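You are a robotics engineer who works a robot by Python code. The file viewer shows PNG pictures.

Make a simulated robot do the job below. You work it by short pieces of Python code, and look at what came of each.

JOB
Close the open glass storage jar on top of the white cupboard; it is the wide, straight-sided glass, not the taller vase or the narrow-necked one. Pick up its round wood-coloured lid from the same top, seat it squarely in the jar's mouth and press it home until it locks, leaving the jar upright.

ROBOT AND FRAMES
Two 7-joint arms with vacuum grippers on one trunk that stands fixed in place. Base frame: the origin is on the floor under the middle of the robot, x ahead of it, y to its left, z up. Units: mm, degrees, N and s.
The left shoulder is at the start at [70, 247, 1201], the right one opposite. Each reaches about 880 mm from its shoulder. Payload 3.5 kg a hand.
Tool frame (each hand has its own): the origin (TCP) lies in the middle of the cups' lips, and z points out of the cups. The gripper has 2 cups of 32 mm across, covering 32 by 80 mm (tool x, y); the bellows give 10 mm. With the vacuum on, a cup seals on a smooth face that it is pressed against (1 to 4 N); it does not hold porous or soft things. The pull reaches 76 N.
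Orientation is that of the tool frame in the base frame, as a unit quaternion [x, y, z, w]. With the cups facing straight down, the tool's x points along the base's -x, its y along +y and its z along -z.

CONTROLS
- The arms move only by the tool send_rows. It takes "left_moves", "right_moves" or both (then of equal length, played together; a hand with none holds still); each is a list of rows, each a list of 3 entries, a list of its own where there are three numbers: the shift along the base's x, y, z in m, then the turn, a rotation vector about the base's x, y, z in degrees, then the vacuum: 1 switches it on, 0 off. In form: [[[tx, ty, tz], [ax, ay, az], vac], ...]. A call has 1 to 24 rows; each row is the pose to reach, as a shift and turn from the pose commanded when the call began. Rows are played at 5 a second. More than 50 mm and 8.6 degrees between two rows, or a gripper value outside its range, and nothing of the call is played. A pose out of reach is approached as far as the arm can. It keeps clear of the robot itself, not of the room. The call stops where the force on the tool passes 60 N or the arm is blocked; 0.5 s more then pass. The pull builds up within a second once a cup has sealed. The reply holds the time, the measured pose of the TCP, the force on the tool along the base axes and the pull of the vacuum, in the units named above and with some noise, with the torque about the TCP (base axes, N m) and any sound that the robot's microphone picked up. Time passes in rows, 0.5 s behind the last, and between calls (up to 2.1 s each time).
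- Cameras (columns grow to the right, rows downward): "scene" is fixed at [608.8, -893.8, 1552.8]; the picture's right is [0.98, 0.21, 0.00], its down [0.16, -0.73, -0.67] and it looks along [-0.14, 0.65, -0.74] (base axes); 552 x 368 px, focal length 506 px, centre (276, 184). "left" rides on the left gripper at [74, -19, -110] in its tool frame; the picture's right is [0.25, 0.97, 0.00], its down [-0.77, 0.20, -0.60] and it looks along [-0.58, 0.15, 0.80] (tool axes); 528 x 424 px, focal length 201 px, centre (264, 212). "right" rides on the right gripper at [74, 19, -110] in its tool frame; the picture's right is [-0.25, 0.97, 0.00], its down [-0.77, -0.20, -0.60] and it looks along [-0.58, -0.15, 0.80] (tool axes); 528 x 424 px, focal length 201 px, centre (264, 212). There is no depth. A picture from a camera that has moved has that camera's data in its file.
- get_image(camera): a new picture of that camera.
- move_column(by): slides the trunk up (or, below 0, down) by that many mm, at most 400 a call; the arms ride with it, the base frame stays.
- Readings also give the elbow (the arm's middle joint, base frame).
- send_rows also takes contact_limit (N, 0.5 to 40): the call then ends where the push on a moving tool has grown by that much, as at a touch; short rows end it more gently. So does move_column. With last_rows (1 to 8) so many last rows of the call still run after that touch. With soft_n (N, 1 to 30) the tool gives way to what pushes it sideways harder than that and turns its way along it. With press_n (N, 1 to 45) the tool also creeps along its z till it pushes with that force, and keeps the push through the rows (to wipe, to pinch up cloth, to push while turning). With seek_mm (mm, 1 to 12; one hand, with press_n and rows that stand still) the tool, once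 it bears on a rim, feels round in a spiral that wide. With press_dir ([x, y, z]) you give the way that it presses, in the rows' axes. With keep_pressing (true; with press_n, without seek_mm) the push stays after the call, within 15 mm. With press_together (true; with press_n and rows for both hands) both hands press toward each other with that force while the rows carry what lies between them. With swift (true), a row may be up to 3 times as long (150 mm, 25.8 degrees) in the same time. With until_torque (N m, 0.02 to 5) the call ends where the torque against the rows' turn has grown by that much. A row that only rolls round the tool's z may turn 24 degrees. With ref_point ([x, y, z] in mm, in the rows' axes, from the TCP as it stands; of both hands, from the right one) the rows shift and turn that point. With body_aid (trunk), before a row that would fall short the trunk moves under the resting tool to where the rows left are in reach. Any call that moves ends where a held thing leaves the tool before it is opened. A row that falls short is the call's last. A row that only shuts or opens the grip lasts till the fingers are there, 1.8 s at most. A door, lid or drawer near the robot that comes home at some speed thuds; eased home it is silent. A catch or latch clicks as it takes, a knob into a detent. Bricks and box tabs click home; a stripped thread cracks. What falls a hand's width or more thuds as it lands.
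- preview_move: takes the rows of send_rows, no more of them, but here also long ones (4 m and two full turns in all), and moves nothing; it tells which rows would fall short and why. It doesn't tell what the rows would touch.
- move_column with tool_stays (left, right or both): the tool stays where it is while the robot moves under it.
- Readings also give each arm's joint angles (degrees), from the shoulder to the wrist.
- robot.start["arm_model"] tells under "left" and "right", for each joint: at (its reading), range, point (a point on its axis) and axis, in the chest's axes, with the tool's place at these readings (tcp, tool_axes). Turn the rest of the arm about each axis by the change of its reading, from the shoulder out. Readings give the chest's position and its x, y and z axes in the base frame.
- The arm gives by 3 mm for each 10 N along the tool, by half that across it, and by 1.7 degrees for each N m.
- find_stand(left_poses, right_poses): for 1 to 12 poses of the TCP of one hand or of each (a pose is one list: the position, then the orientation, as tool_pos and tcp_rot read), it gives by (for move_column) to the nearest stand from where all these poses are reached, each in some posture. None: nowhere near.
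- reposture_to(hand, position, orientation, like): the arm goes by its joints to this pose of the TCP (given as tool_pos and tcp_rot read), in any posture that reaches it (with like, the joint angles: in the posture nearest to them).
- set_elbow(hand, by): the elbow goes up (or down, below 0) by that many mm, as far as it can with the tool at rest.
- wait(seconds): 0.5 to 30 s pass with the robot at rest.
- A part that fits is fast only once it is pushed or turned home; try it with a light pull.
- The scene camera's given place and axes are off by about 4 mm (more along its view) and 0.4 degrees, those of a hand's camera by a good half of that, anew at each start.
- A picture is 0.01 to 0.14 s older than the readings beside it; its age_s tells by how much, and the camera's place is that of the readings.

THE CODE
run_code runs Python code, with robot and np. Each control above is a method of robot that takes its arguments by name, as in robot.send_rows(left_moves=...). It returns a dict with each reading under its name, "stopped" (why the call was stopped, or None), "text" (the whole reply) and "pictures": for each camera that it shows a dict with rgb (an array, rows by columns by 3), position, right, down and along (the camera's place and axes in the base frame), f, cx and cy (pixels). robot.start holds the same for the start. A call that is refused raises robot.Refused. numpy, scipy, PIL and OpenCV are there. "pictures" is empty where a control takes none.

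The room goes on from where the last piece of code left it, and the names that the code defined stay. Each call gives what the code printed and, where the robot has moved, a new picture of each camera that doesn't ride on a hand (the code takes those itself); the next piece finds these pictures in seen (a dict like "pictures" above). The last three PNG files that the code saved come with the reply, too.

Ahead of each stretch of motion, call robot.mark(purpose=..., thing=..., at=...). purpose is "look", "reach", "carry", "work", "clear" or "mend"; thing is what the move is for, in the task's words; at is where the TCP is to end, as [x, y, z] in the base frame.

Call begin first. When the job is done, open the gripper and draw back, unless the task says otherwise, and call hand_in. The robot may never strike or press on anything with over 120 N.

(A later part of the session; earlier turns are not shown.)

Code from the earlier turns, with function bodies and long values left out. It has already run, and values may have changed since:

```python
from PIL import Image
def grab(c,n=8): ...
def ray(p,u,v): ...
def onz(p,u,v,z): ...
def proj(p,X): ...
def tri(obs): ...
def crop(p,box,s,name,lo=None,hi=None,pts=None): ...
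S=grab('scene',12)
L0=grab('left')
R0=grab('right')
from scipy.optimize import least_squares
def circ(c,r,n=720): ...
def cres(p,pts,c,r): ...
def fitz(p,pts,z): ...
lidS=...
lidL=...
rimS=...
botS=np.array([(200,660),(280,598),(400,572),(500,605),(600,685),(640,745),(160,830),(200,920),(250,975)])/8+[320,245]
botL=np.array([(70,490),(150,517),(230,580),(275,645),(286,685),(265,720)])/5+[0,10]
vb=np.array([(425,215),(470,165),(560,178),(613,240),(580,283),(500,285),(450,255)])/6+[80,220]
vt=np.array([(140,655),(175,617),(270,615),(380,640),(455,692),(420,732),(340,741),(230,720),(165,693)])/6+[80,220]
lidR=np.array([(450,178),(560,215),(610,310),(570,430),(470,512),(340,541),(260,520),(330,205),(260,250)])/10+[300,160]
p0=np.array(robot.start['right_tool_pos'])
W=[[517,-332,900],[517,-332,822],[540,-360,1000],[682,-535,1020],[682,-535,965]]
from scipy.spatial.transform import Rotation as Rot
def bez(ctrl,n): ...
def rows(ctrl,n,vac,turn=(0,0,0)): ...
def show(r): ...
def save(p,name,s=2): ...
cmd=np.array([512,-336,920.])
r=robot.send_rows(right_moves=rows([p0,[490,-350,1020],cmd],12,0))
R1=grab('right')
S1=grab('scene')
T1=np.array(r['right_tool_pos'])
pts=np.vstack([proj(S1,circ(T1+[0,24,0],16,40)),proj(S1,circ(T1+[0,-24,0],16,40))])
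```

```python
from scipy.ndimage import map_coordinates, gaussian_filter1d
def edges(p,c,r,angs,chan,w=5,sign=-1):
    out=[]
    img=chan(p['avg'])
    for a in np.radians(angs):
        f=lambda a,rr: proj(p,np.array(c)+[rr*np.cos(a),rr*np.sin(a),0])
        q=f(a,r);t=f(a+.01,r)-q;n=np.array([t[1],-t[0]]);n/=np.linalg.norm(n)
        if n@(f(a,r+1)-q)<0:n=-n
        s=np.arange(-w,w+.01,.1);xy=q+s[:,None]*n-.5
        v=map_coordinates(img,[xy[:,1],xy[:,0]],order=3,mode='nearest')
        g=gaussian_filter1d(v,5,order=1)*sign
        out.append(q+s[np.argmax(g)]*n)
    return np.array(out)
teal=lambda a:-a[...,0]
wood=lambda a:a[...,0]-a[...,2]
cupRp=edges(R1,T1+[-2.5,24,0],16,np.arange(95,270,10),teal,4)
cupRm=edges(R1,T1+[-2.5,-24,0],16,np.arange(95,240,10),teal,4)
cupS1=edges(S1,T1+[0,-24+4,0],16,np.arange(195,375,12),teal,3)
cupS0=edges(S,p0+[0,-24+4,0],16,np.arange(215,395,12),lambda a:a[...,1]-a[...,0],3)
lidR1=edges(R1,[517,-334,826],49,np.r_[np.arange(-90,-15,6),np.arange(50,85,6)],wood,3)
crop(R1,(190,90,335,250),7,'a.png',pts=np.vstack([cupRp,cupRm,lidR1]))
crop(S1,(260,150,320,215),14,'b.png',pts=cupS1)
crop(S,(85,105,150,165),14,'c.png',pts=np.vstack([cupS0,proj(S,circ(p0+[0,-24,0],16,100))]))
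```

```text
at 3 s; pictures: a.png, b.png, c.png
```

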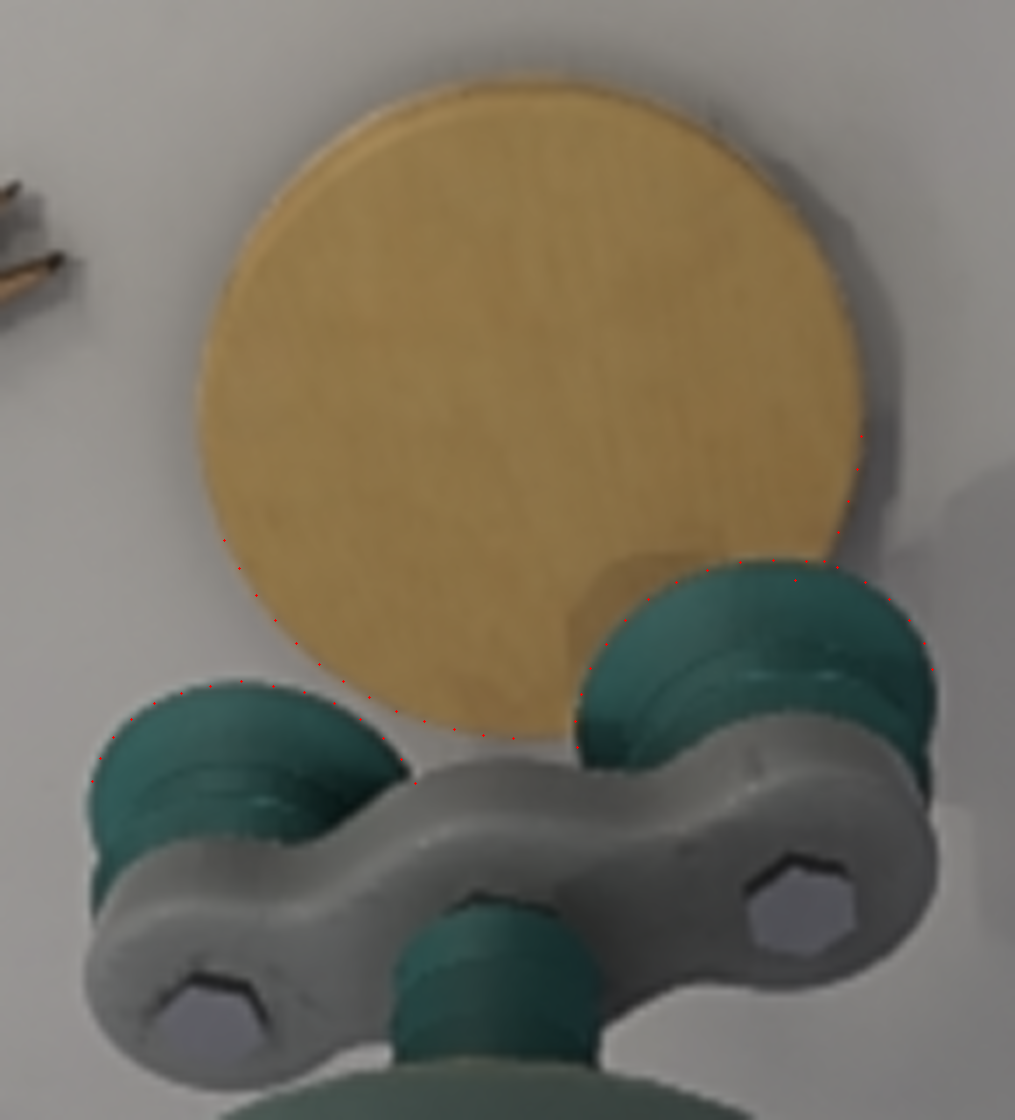

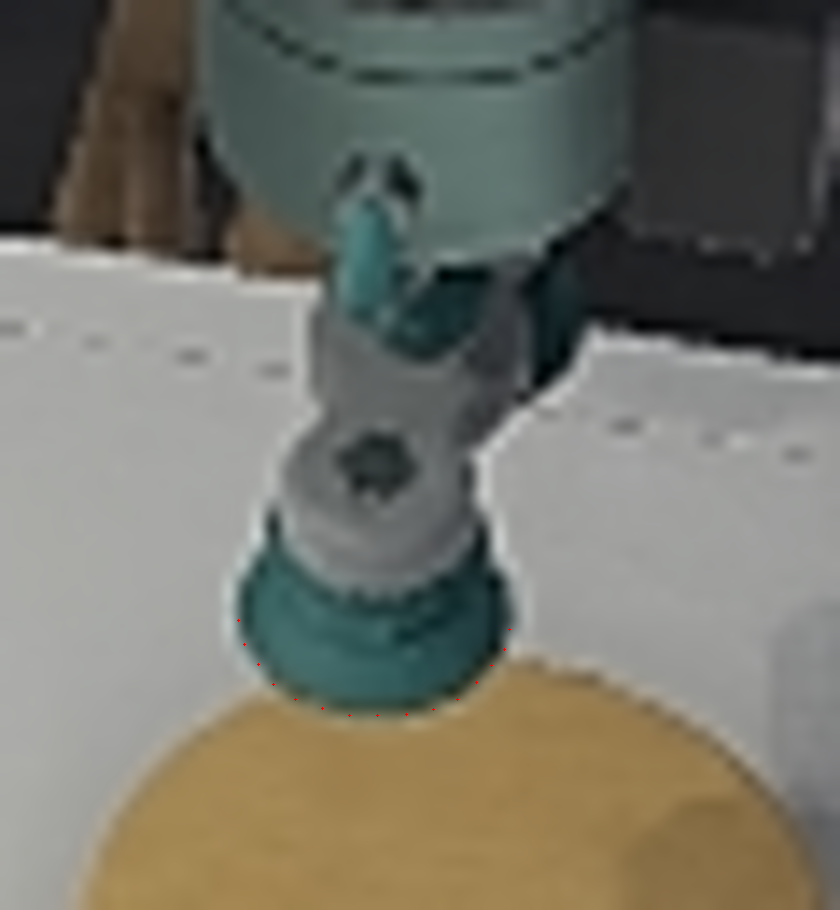

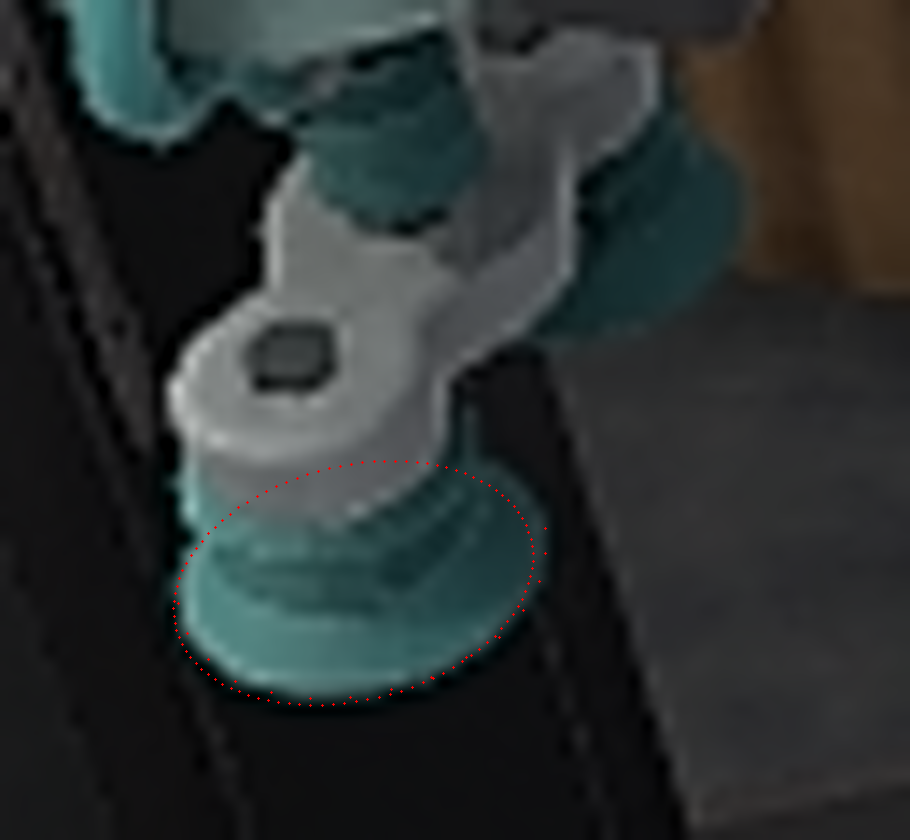

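```python
def corr(p,d):
    A=np.stack([p['right'],p['down'],p['along']],1)
    U,_,Vt=np.linalg.svd(A);A=U@Vt
    q=dict(p);q['position']=p['position']+A@d[:3]
    A=A@Rot.from_rotvec(np.radians(d[3:])).as_matrix()
    q['right'],q['down'],q['along']=A.T
    return q
def pres(p,pts,c,r):
    # distance in px from points to projected circle
    pts=np.asarray(pts,float)
    def F(q):
        d=p['along']+np.outer((q[:,0]-p['cx'])/p['f'],p['right'])+np.outer((q[:,1]-p['cy'])/p['f'],p['down'])
        X=p['position']+d*((c[2]-p['position'][2])/d[:,2])[:,None]
        return np.hypot(X[:,0]-c[0],X[:,1]-c[1])-r
    f=F(pts);g=np.hypot(F(pts+[.1,0])-f,F(pts+[0,.1])-f)/.1
    return f/g
rimR1=np.array([(100,853),(135,887),(200,915),(300,940),(400,953),(500,957),(580,952)])/6+[60,235]
rimR1n=np.array([(170,818),(250,806),(350,807),(450,820),(550,842),(605,860)])/6+[60,235]
botR1=np.array([(540,105),(590,75),(660,66),(740,80),(810,113),(855,152)])/6+[60,235]
lidR1g=np.vstack([lidR1[:13],lidR1[-4:]])
names=dict(S=np.zeros(6),R=np.zeros(6),L=np.zeros(6),lid=[517,-333,826,49],jar=[682,-535,963,49],top=[802],cr=[16.2],c1=[396,-201],c2=[793,-201],rb=[48.5])
def pack(d): return np.concatenate([np.array(v,float) for v in d.values()])
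def unpack(x):
    o={};i=0
    for k,v in names.items(): o[k]=x[i:i+len(v)];i+=len(v)
    return o
def terms(v):
    s=corr(S,v['S']);l=corr(L0,v['L']);r0=corr(R0,v['R']);r1=corr(R1,v['R'])
    lid,jar,top,cr=v['lid'],v['jar'],v['top'][0],v['cr'][0]
    W=lambda e,sg=.4:e/sg/np.sqrt(max(1,len(e)/4))
    t=dict(pS=v['S']/[3,3,5,.3,.3,.3],pR=v['R']/[2,2,3,.2,.2,.2],pL=v['L']/[2,2,3,.2,.2,.2],pc=(v['cr']-16)/.4,pb=(v['rb']-jar[3]+.5)/.7)
    t['cupRp']=W(pres(r1,cupRp,T1+[0,24,0],cr));t['cupRm']=W(pres(r1,cupRm,T1+[0,-24,0],cr))
    t['cupS1']=W(pres(s,cupS1,T1+[0,-24,0],cr));t['cupS0']=W(pres(s,cupS0,p0+[0,-24,0],cr))
    t['lidS']=W(pres(s,lidS,lid,lid[3]));t['lidL']=W(pres(l,lidL,lid,lid[3]));t['lidR']=W(pres(r0,lidR,lid,lid[3]));t['lidR1']=W(pres(r1,lidR1g,lid,lid[3]))
    t['rimS']=W(pres(s,rimS,jar,jar[3]));t['rimR1']=W(pres(r1,rimR1,jar,jar[3]));t['rimR1n']=W(pres(r1,rimR1n,jar,jar[3]-1),1)
    b=[jar[0],jar[1],top]
    t['botS']=W(pres(s,botS,b,v['rb'][0]),1);t['botL']=W(pres(l,botL,b,v['rb'][0]),.7);t['botR1']=W(pres(r1,botR1,b,v['rb'][0]),.7)
    c1=np.r_[v['c1'],top];c2=np.r_[v['c2'],top]
    t['c1']=np.r_[proj(s,c1)-[246,165.5],proj(l,c1)-[205,3],proj(r0,c1)-[403.5,125]]/.8
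    t['c2']=np.r_[proj(s,c2)-[444,195.5],proj(l,c2)-[193.5,208],proj(r0,c2)-[384,256.5],proj(r1,c2)-[372.5,273.5]]/.8
    return t
def solve(tf):
    so=least_squares(lambda x:np.concatenate(list(tf(unpack(x)).values())),pack(names))
    v=unpack(so.x);sd=unpack(np.sqrt(np.diag(np.linalg.inv(so.jac.T@so.jac))))
    for k in v: print(k,np.round(v[k],2),np.round(sd[k],2))
    print({k:round(float(np.sum(e**2)),1) for k,e in tf(v).items()})
    return v
V=solve(terms)
nb=np.array([(95,205),(150,140),(230,145),(310,190),(335,265),(260,297),(160,270)])/6+[60,235]
print('narrow',fitz(R1,nb,806), [np.round(onz(R1,20,370,z)) for z in (960,980,1000)])
```

```text
S [ 1.24 -1.5  -4.76 -0.3  -0.07  0.2 ] [1.91 1.66 1.58 0.12 0.13 0.11]
R [ 0.34  2.06  1.48  0.1   0.09 -0.  ] [0.27 0.35 0.62 0.11 0.1  0.11]
L [-0.96  1.48  1.52 -0.11  0.06 -0.02] [1.32 1.43 1.62 0.16 0.14 0.15]
lid [ 519.43 -333.88  824.81   49.14] [0.54 0.38 0.85 0.23]
jar [ 683.26 -539.03  964.85   49.21] [0.74 0.79 0.77 0.27]
top [801.19] [1.01]
cr [16.27] [0.18]
c1 [ 397.96 -201.43] [0.97 1.09]
c2 [ 796.25 -200.98] [1.5 1.2]
rb [48.62] [0.47]
{'pS': 2.8, 'pR': 1.8, 'pL': 1.4, 'pc': 0.5, 'pb': 0.0, 'cupRp': 0.5, 'cupRm': 0.7, 'cupS1': 0.5, 'cupS0': 0.6, 'lidS': 1.5, 'lidL': 1.6, 'lidR': 1.6, 'lidR1': 0.2, 'rimS': 0.9, 'rimR1': 1.3, 'rimR1n': 0.4, 'botS': 0.5, 'botL': 1.4, 'botR1': 0.8, 'c1': 0.9, 'c2': 1.9}
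narrow (array([ 656.5, -684.9,   37.4]), np.float64(2.75)) [array([ 628., -635.,  960.]), array([ 573., -542.,  980.]), array([ 518., -449., 1000.])]
at 3 s; pictures: none, as the robot has not moved
```

```python
robot.mark(purpose='reach',thing='round wood-coloured lid',at=[519.3,-333.9,823])
nxt=np.array([519.2,-333.9,833.])
r=robot.send_rows(right_moves=rows([cmd,[519.2,-333.9,880],nxt],5,0));cmd=nxt;print(r['right_tool_pos'],r['right_contact_force'])
r=robot.send_rows(right_moves=[[[0,0,-.002*i],[0,0,0],1] for i in range(1,10)],contact_limit=4);show(r)
R2=grab('right');S2=grab('scene');save(R2,'a.png')
```

```text
[520.3, -333.6, 833.6] [0.0, 0.1, -0.3]
time_s: 6.2
right_tool_pos: [520.2, -333.4, 825.5]
right_tcp_rot: [0.001, 1.0, 0.0, 0.001]
right_contact_force: [0.0, 0.3, 0.4]
right_torque: [0.04, 0.02, 0.0]
right_pull: 75.8
right_joint angles: [111.8, -5.3, -24.5, 98.8, -25.4, -13.8, 1.8]
right_elbow: [414.2, -227.1, 1307.5]
right joints allow a turn about the tool's z of: [200.0, -90.0]
trunk travel left (down, up): [-698.0, 142.0]
chest position: [0.3, 0.3, 1202.7]
stopped in row 6 (right hand): the force on the tool changed by as much as was asked; the commanded pose now lies on the row's line, as far along as the tool got
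at 6 s; pictures: scene, a.png
```

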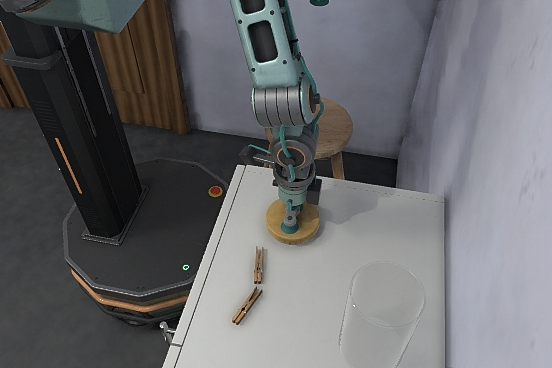

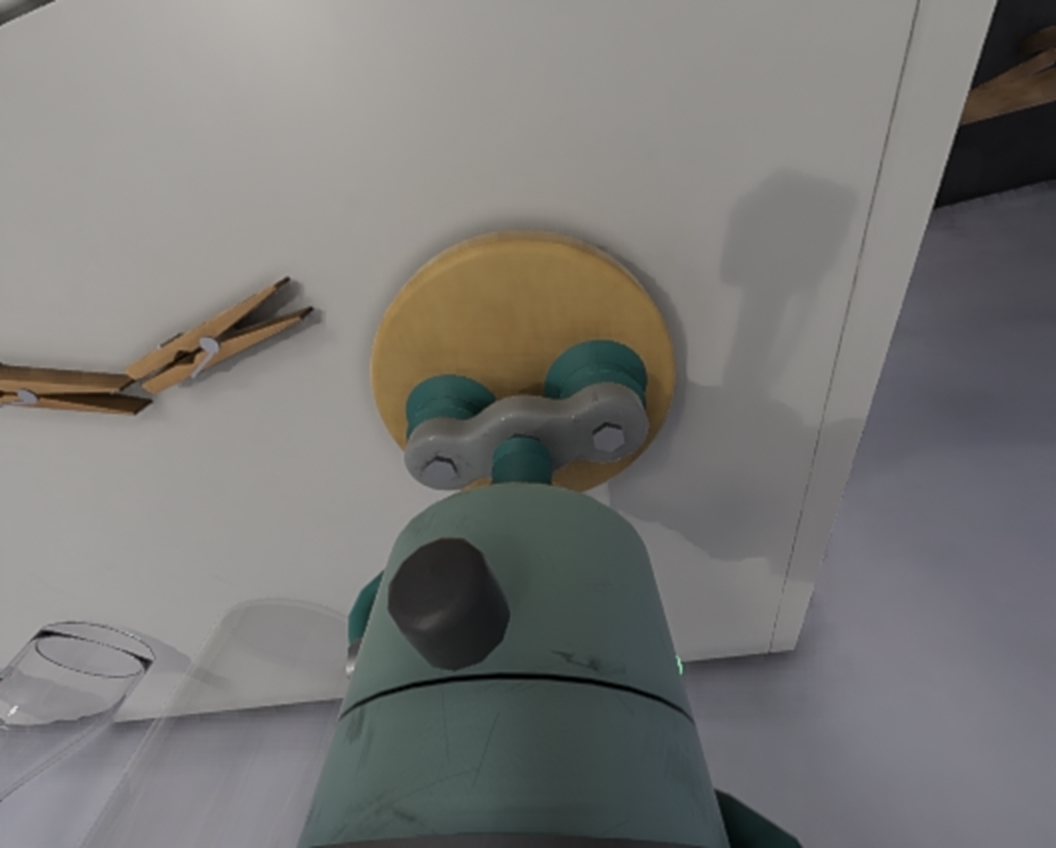

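```python
T2=np.array(r['right_tool_pos'])
ctrl=[T2,[520,-333,1000],[580,-380,1060],[668,-490,1045]]
C,_=bez(ctrl,14)
print([(int(np.hypot(c[0]-683,c[1]+539)),int(c[2])) for c in C])
robot.mark(purpose='carry',thing='round wood-coloured lid',at=[684,-538.5,985])
r=robot.send_rows(right_moves=rows(ctrl,14,1));show(r)
T3=np.array(r['right_tool_pos'])
R3=grab('right');S3=grab('scene');save(R3,'a.png');save(S3,'b.png')
r3=corr(R3,V['R'])
crop(r3,(140,80,350,260),5,'c.png',70,170,pts=np.vstack([proj(r3,circ(V['jar'][:3],V['jar'][3],60)),proj(r3,circ(V['lid'][:3]+T3-T2,V['lid'][3],60))]))
```

```text
[(262, 830), (261, 845), (260, 868), (257, 897), (250, 930), (237, 965), (216, 997), (187, 1022), (153, 1038), (121, 1045), (92, 1047), (70, 1046), (56, 1045), (51, 1045)]
time_s: 9.5
right_tool_pos: [666.7, -491.6, 1044.4]
right_tcp_rot: [0.001, 1.0, 0.0, 0.001]
right_contact_force: [0.1, -0.4, -0.3]
right_torque: [-0.03, 0.01, -0.05]
right_pull: 75.2
right_joint angles: [117.9, 18.0, -23.1, 49.3, -30.0, -64.7, 1.2]
right_elbow: [381.6, -371.2, 1334.4]
right joints allow a turn about the tool's z of: [250.0, -210.0]
trunk travel left (down, up): [-698.0, 142.0]
chest position: [0.4, 0.3, 1202.8]
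at 9 s; pictures: scene, a.png, b.png, c.png
```

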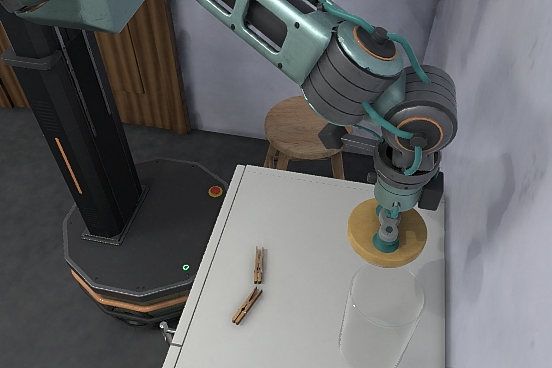

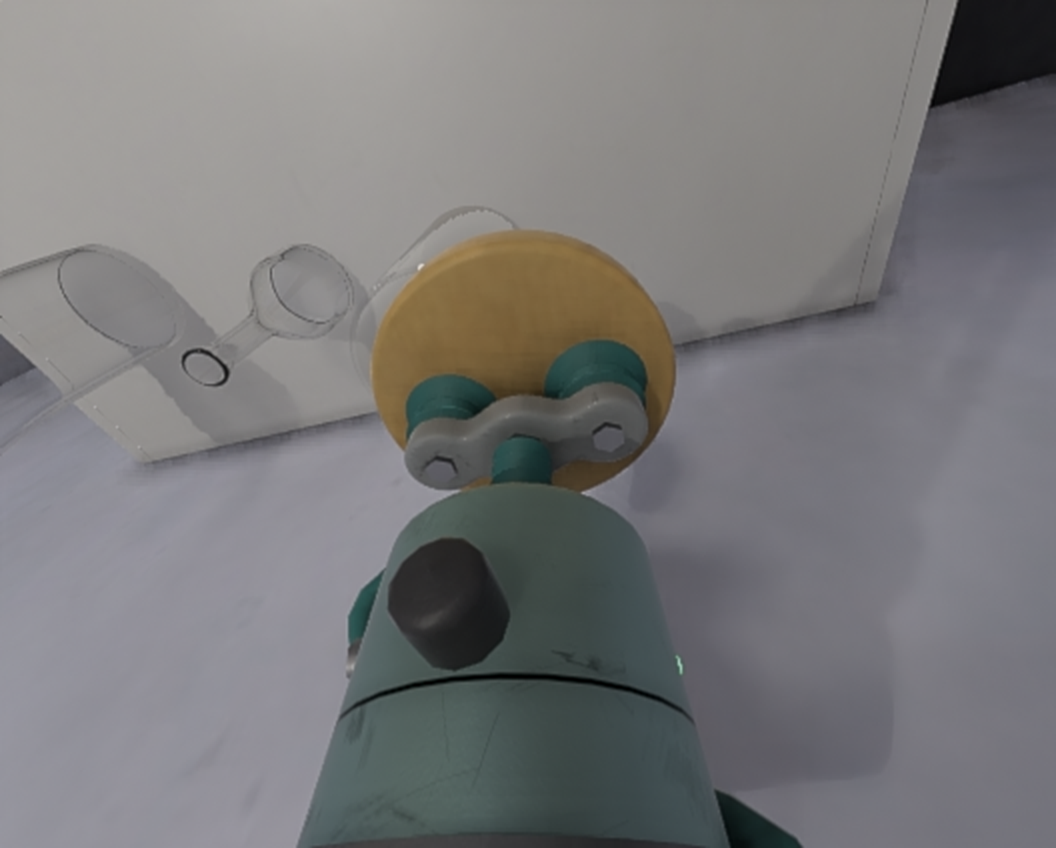

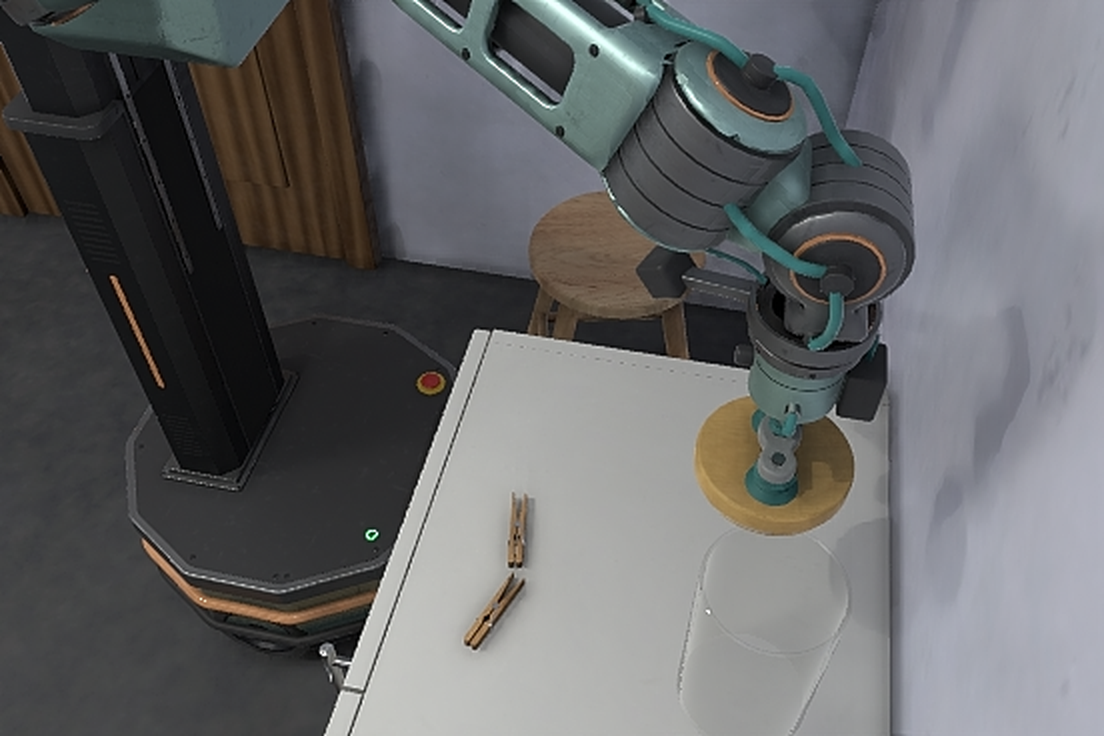

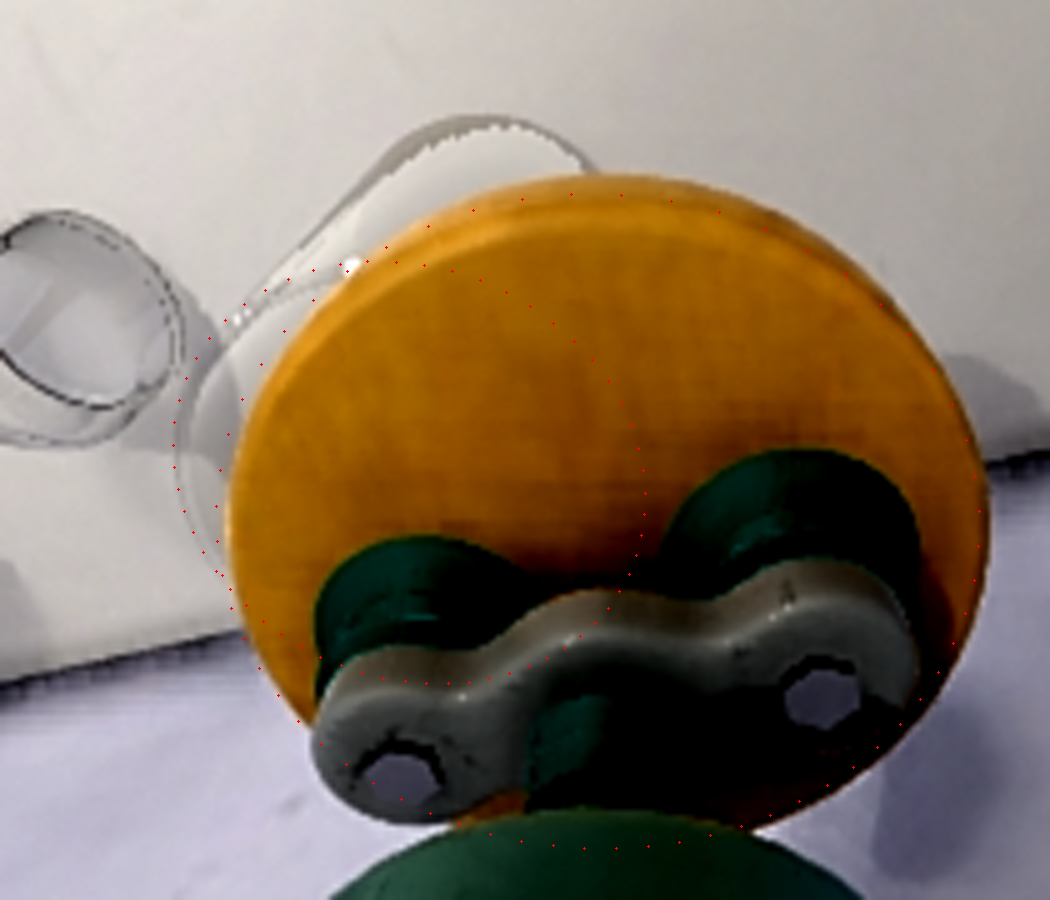

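```python
s3=corr(S3,V['S'])
lc=V['lid'][:3]+T3-T2
lidR3=edges(r3,lc,49.2,np.r_[np.arange(-100,-58,6),np.arange(22,96,6)],wood,3)
lidS3=edges(s3,lc,49.2,np.r_[np.arange(-5,28,6),np.arange(122,172,6)],wood,3)
cupS3=edges(s3,T3+[0,-24,0],16.2,np.arange(185,350,12),teal,3)
rimR3=np.array([(220,580),(193,532),(178,480),(177,430),(190,378),(215,338),(250,305),(295,281)])/5+[140,80]
botR3=np.array([(385,160),(420,129),(480,113),(540,124),(580,150),(598,170)])/5+[140,80]
names['dl']=[0,0,0]
def terms2(v):
    t=terms(v);s=corr(S,v['S']);r3=corr(R3,v['R'])
    W=lambda e,sg=.4:e/sg/np.sqrt(max(1,len(e)/4))
    lc=v['lid'][:3]+T3-T2+v['dl'];jar=v['jar']
    t['dl']=v['dl']/[.5,.5,1]
    t['lidR3']=W(pres(r3,lidR3,lc,v['lid'][3]));t['lidS3']=W(pres(s,lidS3,lc,v['lid'][3]))
    t['cupS3']=W(pres(s,cupS3,T3+[0,-24,0],v['cr'][0]))
    t['rimR3']=W(pres(r3,rimR3,jar,jar[3]));t['botR3']=W(pres(r3,botR3,[jar[0],jar[1],v['top'][0]],v['rb'][0]),.7)
    t['c2b']=(proj(r3,np.r_[v['c2'],v['top']])-[438.5,150.5])/.8
    return t
V2=solve(terms2)
off=V2['lid'][:3]-T2+V2['dl'];print('lid from TCP',off,'TCP target',V2['jar'][:3]-off)
r3=corr(R3,V2['R']);s3=corr(S3,V2['S'])
crop(r3,(160,90,350,260),6,'a.png',40,190,pts=np.vstack([proj(r3,circ(V2['jar'][:3],V2['jar'][3],60)),proj(r3,circ(T3+off,V2['lid'][3],60))]))
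crop(s3,(330,185,440,340),7,'b.png',60,200,pts=np.vstack([proj(s3,circ(V2['jar'][:3],V2['jar'][3],60)),proj(s3,circ(T3+off,V2['lid'][3],60))]))
```

```text
S [ 0.92 -3.05 -5.74 -0.41 -0.02  0.08] [1.25 1.11 0.78 0.09 0.1  0.06]
R [ 0.17  1.83  1.61  0.03  0.17 -0.09] [0.24 0.3  0.47 0.08 0.09 0.08]
L [-0.77  1.85  1.65 -0.14  0.1  -0.03] [1.26 1.42 1.55 0.16 0.14 0.14]
lid [ 520.2  -333.65  824.32   49.21] [0.4  0.32 0.71 0.2 ]
jar [ 684.15 -538.67  965.01   49.31] [0.37 0.35 0.61 0.24]
top [800.87] [0.84]
cr [16.28] [0.16]
c1 [ 398.39 -201.12] [0.89 1.01]
c2 [ 798.11 -200.33] [1.13 1.05]
rb [48.66] [0.4]
dl [0.54 0.55 0.36] [0.37 0.3  0.53]
{'pS': 4.4, 'pR': 2.0, 'pL': 2.1, 'pc': 0.5, 'pb': 0.0, 'cupRp': 0.3, 'cupRm': 0.5, 'cupS1': 1.4, 'cupS0': 0.6, 'lidS': 1.6, 'lidL': 1.7, 'lidR': 1.2, 'lidR1': 1.4, 'rimS': 1.1, 'rimR1': 1.1, 'rimR1n': 0.8, 'botS': 0.6, 'botL': 1.6, 'botR1': 0.6, 'c1': 1.5, 'c2': 2.5, 'dl': 2.5, 'lidR3': 17.6, 'lidS3': 0.9, 'cupS3': 0.2, 'rimR3': 0.8, 'botR3': 0.8, 'c2b': 1.2}
lid from TCP [ 0.54272691  0.30488948 -0.81638133] TCP target [ 683.60523443 -538.97742645  965.82685763]
at 9 s; pictures: a.png, b.png
```

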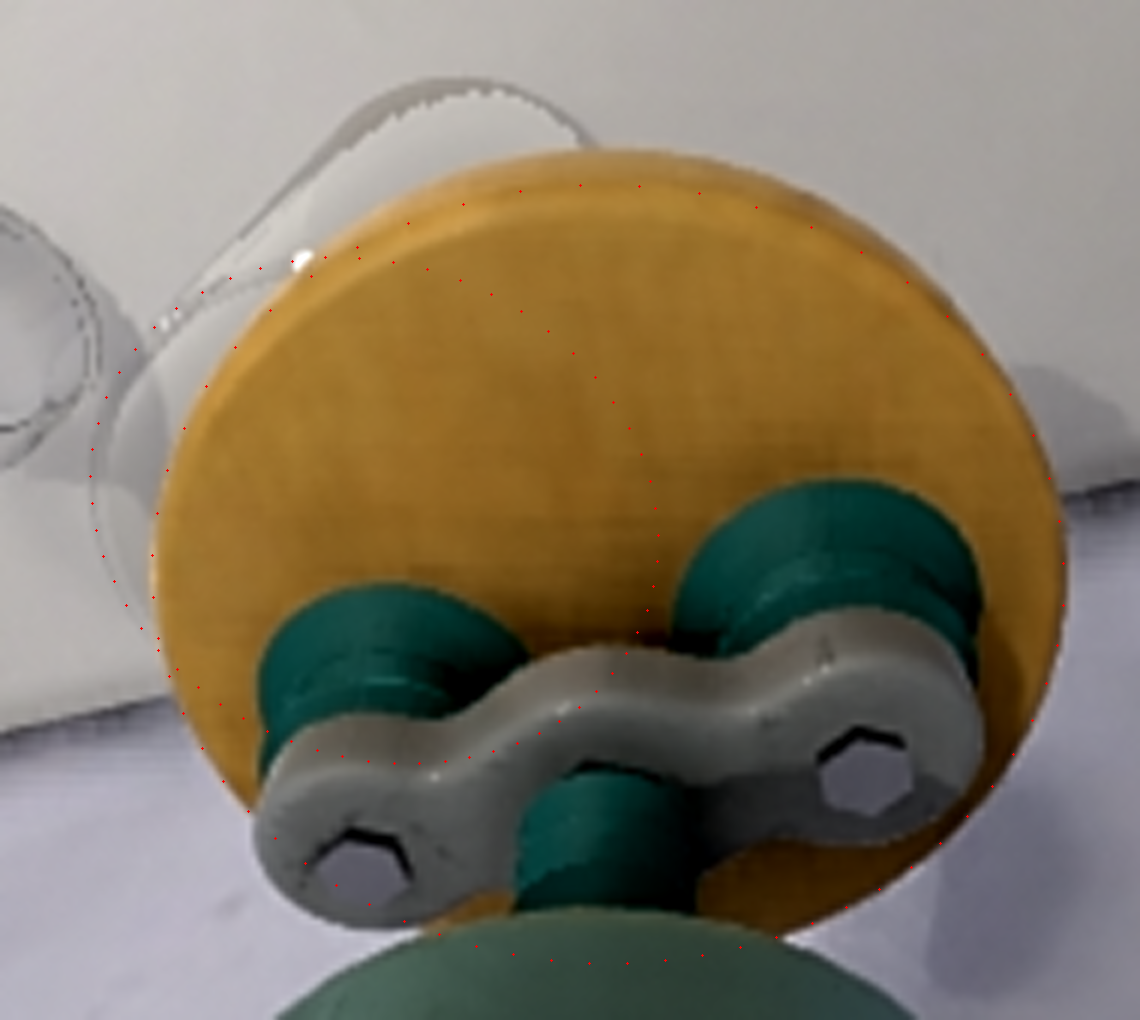

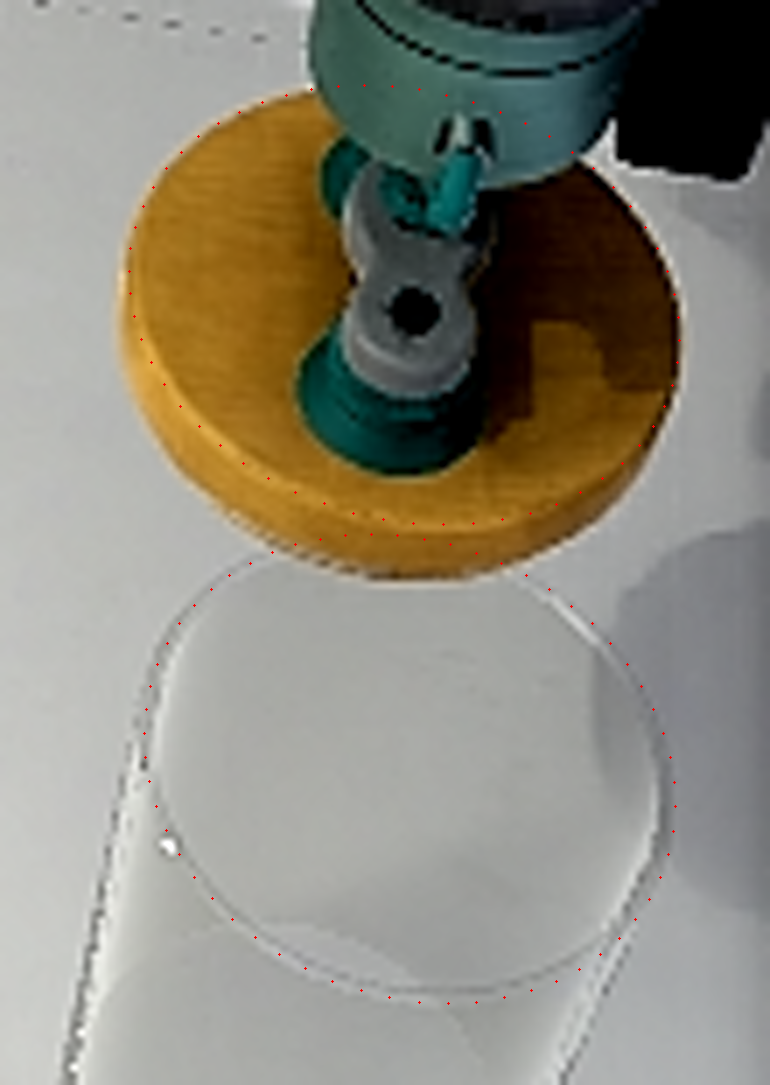

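```python
robot.mark(purpose='carry',thing='round wood-coloured lid',at=[683.7,-538.9,985])
r=robot.send_rows(right_moves=rows([T3,[683.7,-538.6,1036],[683.7,-538.6,997]],6,1));show(r)
R4=grab('right');S4=grab('scene')
T4=np.array(r['right_tool_pos'])
r4=corr(R4,V2['R']);s4=corr(S4,V2['S'])
print(R4['position']-R3['position'],T4-T3)
crop(r4,(160,60,350,260),5,'a.png',40,190,pts=np.vstack([proj(r4,circ(V2['jar'][:3],V2['jar'][3],60)),proj(r4,circ([*V2['jar'][:2],801],48.7,40))]))
crop(s4,(330,215,440,368),7,'b.png',60,200,pts=np.vstack([proj(s4,circ(V2['jar'][:3],V2['jar'][3],60)),proj(s4,circ(T4+off,V2['lid'][3],60))]))
```

```text
time_s: 11.0
right_tool_pos: [684.2, -537.8, 995.4]
right_tcp_rot: [0.001, 1.0, 0.0, 0.001]
right_contact_force: [0.0, 0.4, -0.8]
right_torque: [0.03, 0.01, -0.03]
right_pull: 75.2
right_joint angles: [103.2, 25.8, -12.8, 27.2, -24.2, -73.3, -4.5]
right_elbow: [388.1, -409.6, 1246.7]
right joints allow a turn about the tool's z of: [230.0, -180.0]
trunk travel left (down, up): [-698.0, 142.0]
chest position: [0.3, 0.3, 1202.8]
[ 16.9 -47.2 -49.8] [ 17.5 -46.2 -49. ]
at 11 s; pictures: scene, a.png, b.png
```

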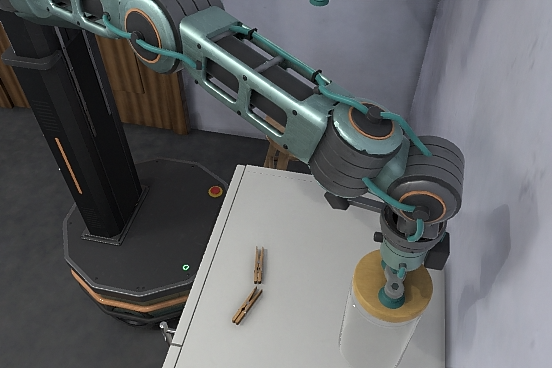

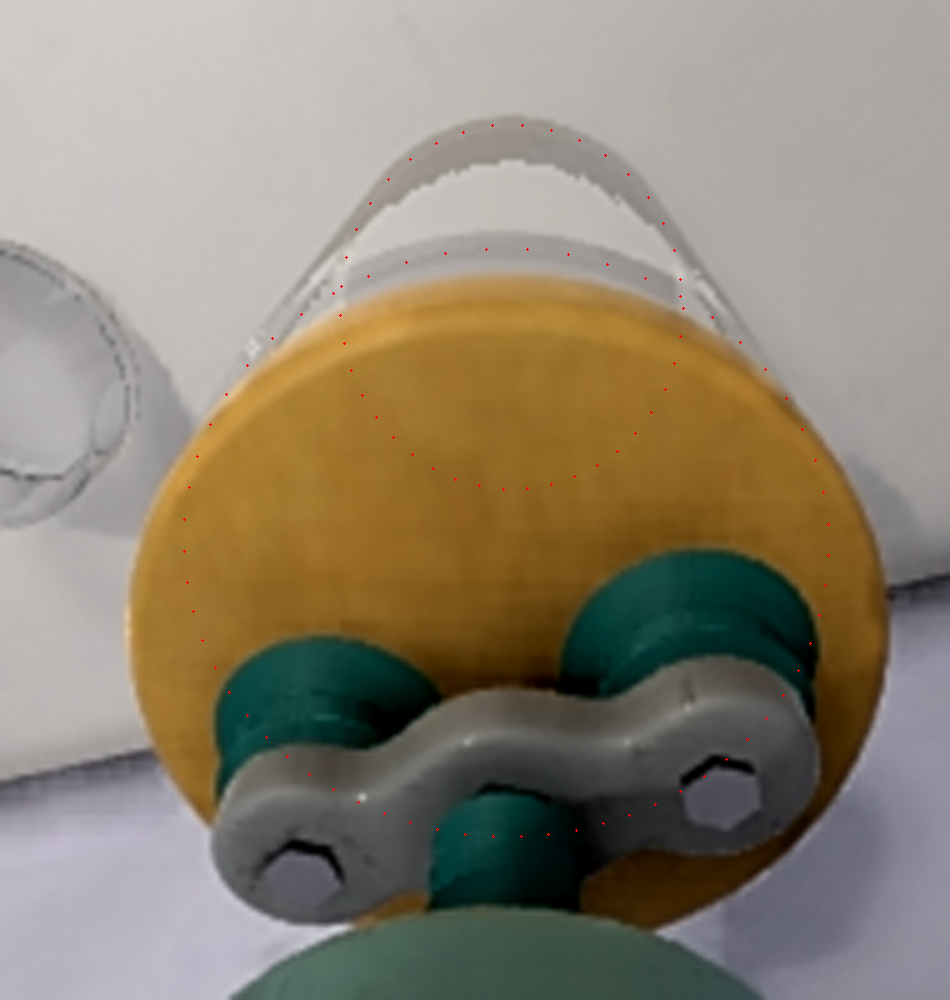

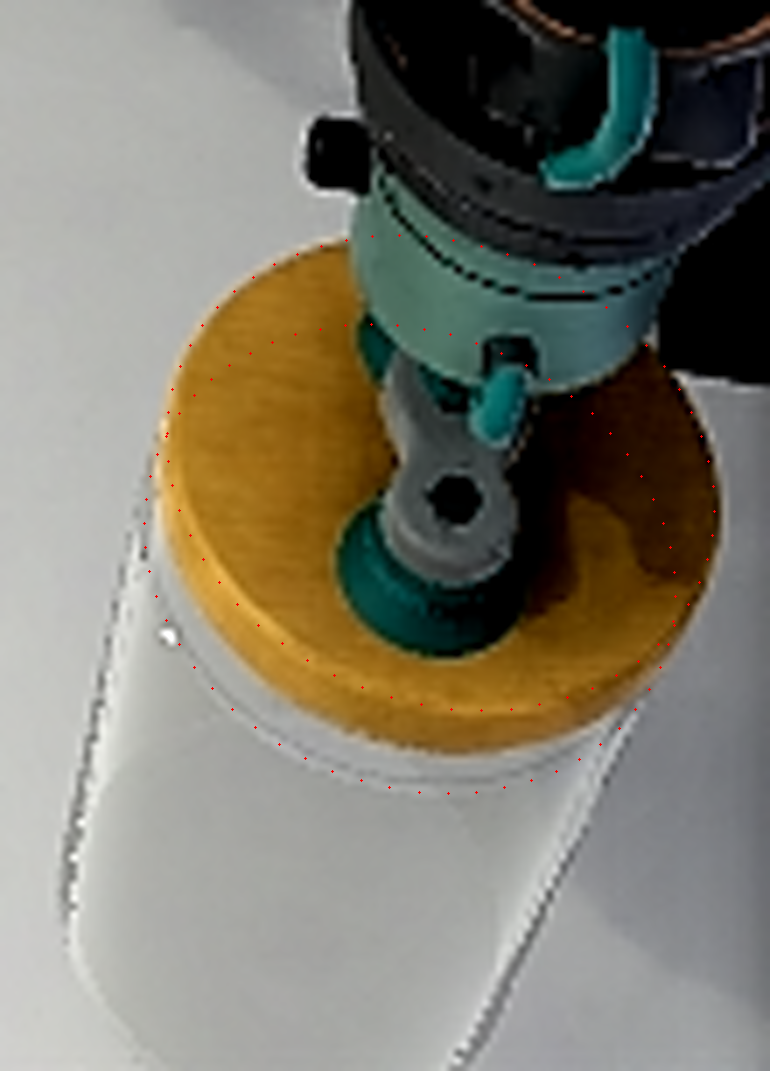

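```python
R4=grab('right',16);r4=corr(R4,V2['R'])
for p,T in [(R0,p0),(R1,T1),(R2,T2),(R3,T3),(R4,T4)]: print(p['position']-T,p['along'],p['right'])
crop(r4,(195,72,325,152),9,'a.png',110,190,pts=np.vstack([proj(r4,circ(V2['jar'][:3],V2['jar'][3],60)),proj(r4,circ([*V2['jar'][:2],801],48.7,40))]))
crop(r3,(165,95,275,205),9,'b.png',110,190,pts=np.vstack([proj(r3,circ(V2['jar'][:3],V2['jar'][3],60)),proj(r3,circ([*V2['jar'][:2],801],48.7,40))]))
r2=corr(R2,V2['R'])
crop(r2,(30,285,190,424),7,'c.png',90,160,pts=np.vstack([proj(r2,circ([*V2['jar'][:2],z],49.3,60)) for z in (801,850,890)]))
```

```text
[-74.2  19.6 109.4] [ 0.5844 -0.1528 -0.7969] [2.536e-01 9.673e-01 4.000e-04]
[-73.8  20.5 109.5] [ 0.5855 -0.1537 -0.796 ] [2.544e-01 9.671e-01 3.000e-04]
[-74.6  21.  109.7] [ 0.5854 -0.1528 -0.7962] [0.2538 0.9672 0.0011]
[-73.4  21.  110.2] [ 0.5854 -0.1541 -0.7959] [ 0.2525  0.9676 -0.0016]
[-74.   20.  109.4] [ 0.5852 -0.1532 -0.7963] [2.542e-01 9.672e-01 8.000e-04]
at 11 s; pictures: a.png, b.png, c.png
```

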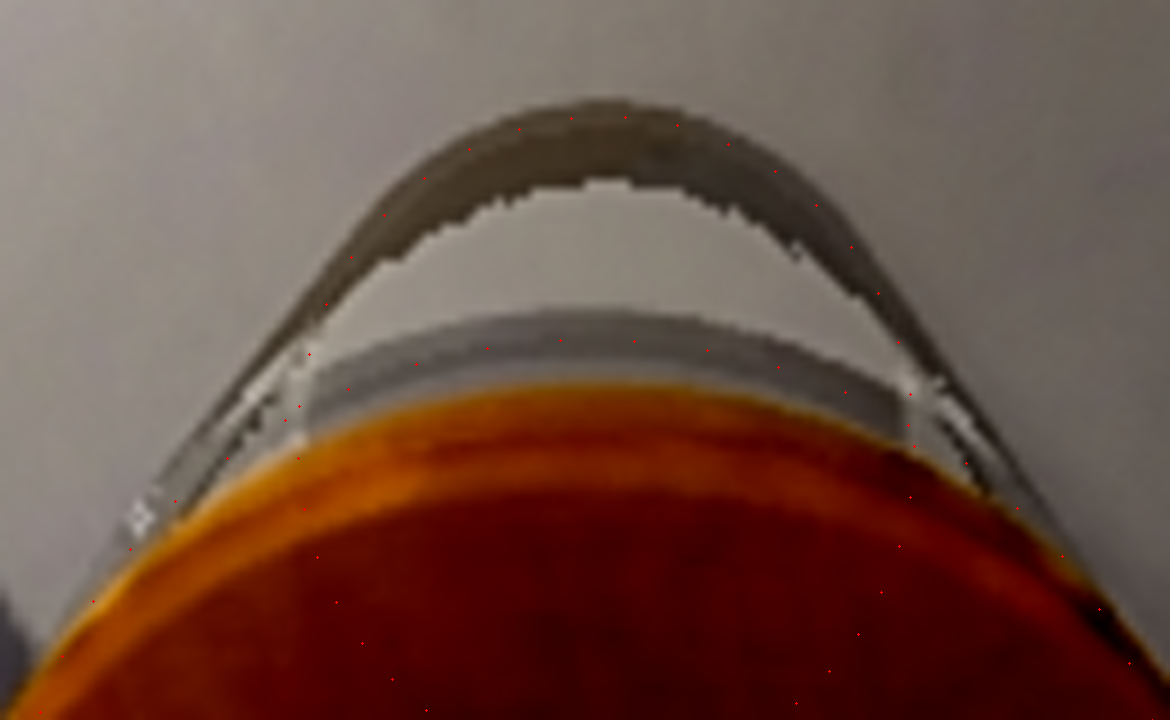

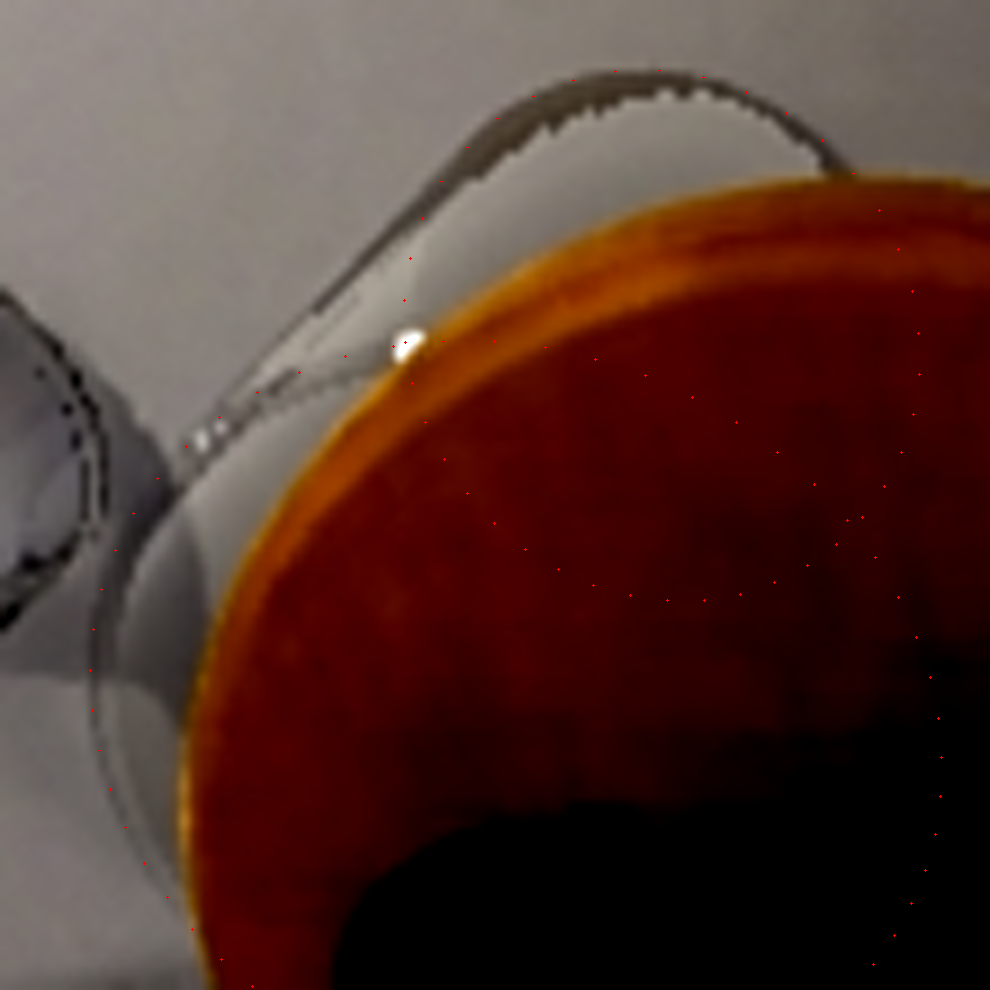

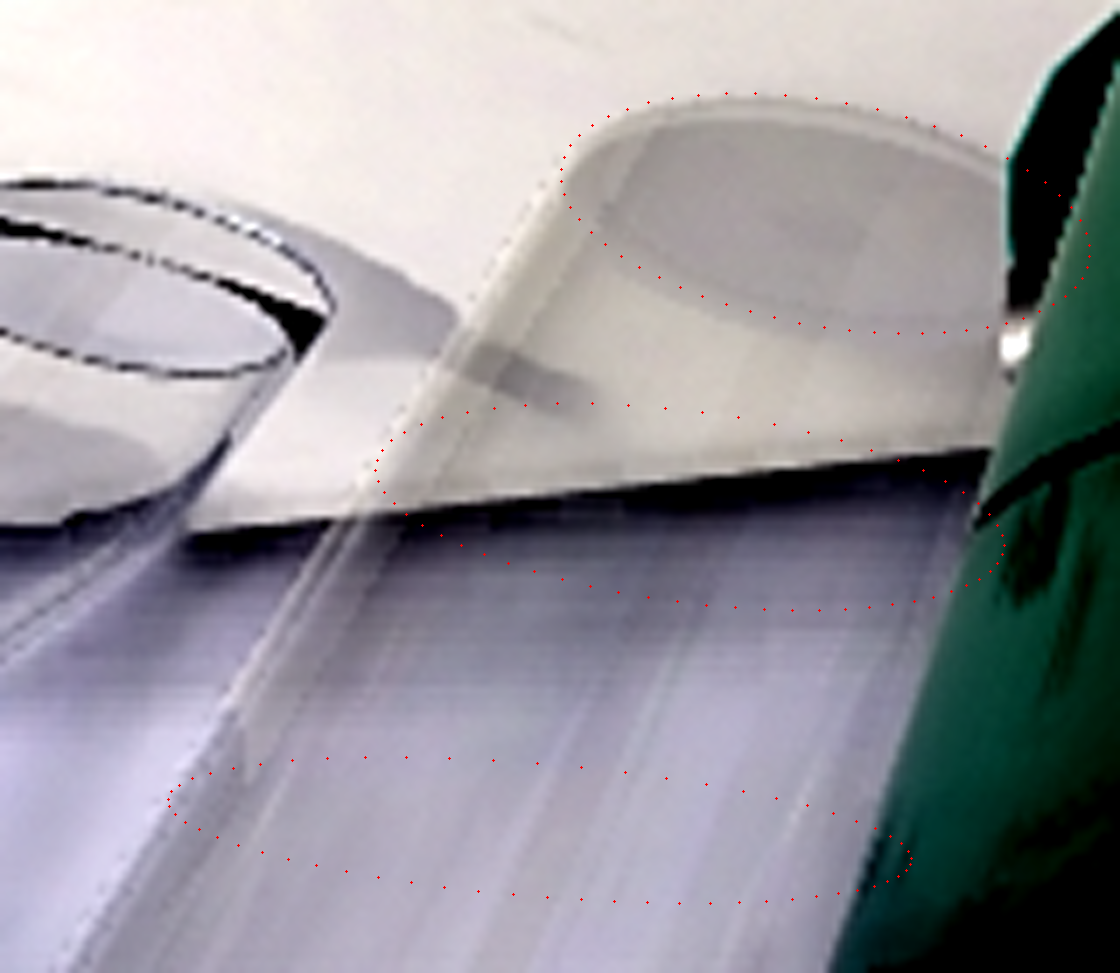

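```python
gray=lambda a:a.mean(-1)
jc=V2['jar'][:3]
rim4=edges(r4,jc,51.2,np.arange(145,188,4),gray,2,sign=1)
rim4i=edges(r4,jc,48,np.arange(150,184,4),gray,1.5,sign=-1)
bot4=edges(r4,[*jc[:2],801],51,np.arange(120,215,6),gray,2.5,sign=1)
def lineedge(p,a,b,sign,w=2.5,n=8):
    a=np.array(a,float);b=np.array(b,float);t=(b-a)/np.linalg.norm(b-a);nn=np.array([t[1],-t[0]]);o=[]
    for k in np.linspace(0,1,n):
        q=a+(b-a)*k;s=np.arange(-w,w+.01,.1);xy=q+s[:,None]*nn-.5
        v=map_coordinates(gray(p['avg']),[xy[:,1],xy[:,0]],order=3)
        o.append(q+nn*s[np.argmax(sign*gaussian_filter1d(v,5,order=1))])
    return np.array(o)
o=np.array([195,72])
sl=lineedge(r4,o+np.array([340,252])/9,o+np.array([210,418])/9,-1)
sr=lineedge(r4,o+np.array([860,243])/9,o+np.array([1040,495])/9,1)
az=lambda q:np.degrees(np.arctan2(*ray(r4,*q)[[1,0]]))
al=np.array([az(q) for q in sl]);ar=np.array([az(q) for q in sr]);print(al.round(1),ar.round(1))
half=(np.median(ar)-np.median(al))/2;mid=(np.median(ar)+np.median(al))/2
for R in (49,49.5,50,50.5):
    D=R/np.sin(np.radians(half));c=r4['position'][:2]+D*np.array([np.cos(np.radians(mid)),np.sin(np.radians(mid))])
    print(R,c.round(1),'rim',np.median(cres(r4,rim4,[*c,964],0)).round(1),'inner',np.median(cres(r4,rim4i,[*c,965],0)).round(1),'foot',np.median(cres(r4,bot4,[*c,803],0)).round(1))
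for dz in (0,-1,-2,-3): print(dz,fitz(r4,lidR3,995+dz))
# jar width in scene
s0=corr(S,V2['S'])
az0=lambda q:np.degrees(np.arctan2(*ray(s0,*q)[[1,0]]))
a1=np.mean([az0(np.array(q)/8+[320,245]) for q in [(222,400),(190,560),(160,720)]]);a2=np.mean([az0(np.array(q)/8+[320,245]) for q in [(780,650),(705,800),(640,935)]])
D=np.linalg.norm(jc[:2]-s0['position'][:2]);print('scene R',D*np.sin(np.radians(a1-a2)/2),s0['position'][:2]+D*np.array([np.cos(np.radians(a1+a2)/2),np.sin(np.radians(a1+a2)/2)]))
lidS4=edges(s4,T4+off,49.2,np.r_[np.arange(-11,28,6),np.arange(122,166,6)],wood,3);print(fitz(s4,lidS4,994))
crop(r4,(180,72,345,255),6,'a.png',60,190,pts=np.vstack([rim4,rim4i,bot4,sl,sr,lidR3]))
```

```text
[-58.7 -58.6 -58.8 -58.6 -58.8 -58.9 -58.8 -58.9] [26.9 26.9 26.9 26.5 26.7 26.8 26.9 26.8]
49 [ 681.9 -538.1] rim 48.8 inner 45.9 foot 48.5
49.5 [ 682.6 -538.3] rim 49.6 inner 46.6 foot 49.2
50 [ 683.3 -538.5] rim 50.3 inner 47.4 foot 49.8
50.5 [ 684.1 -538.7] rim 51.0 inner 48.1 foot 50.4
0 (array([ 683.5, -538. ,   48.6]), np.float64(0.78))
-1 (array([ 684.1, -538.2,   49.1]), np.float64(0.78))
-2 (array([ 684.8, -538.4,   49.5]), np.float64(0.79))
-3 (array([ 685.4, -538.5,   50. ]), np.float64(0.8))
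scene R 49.75692468832916 [ 683.61888693 -538.56293785]
(array([ 685.2, -538.1,   49.8]), np.float64(0.07))
at 11 s; pictures: a.png
```

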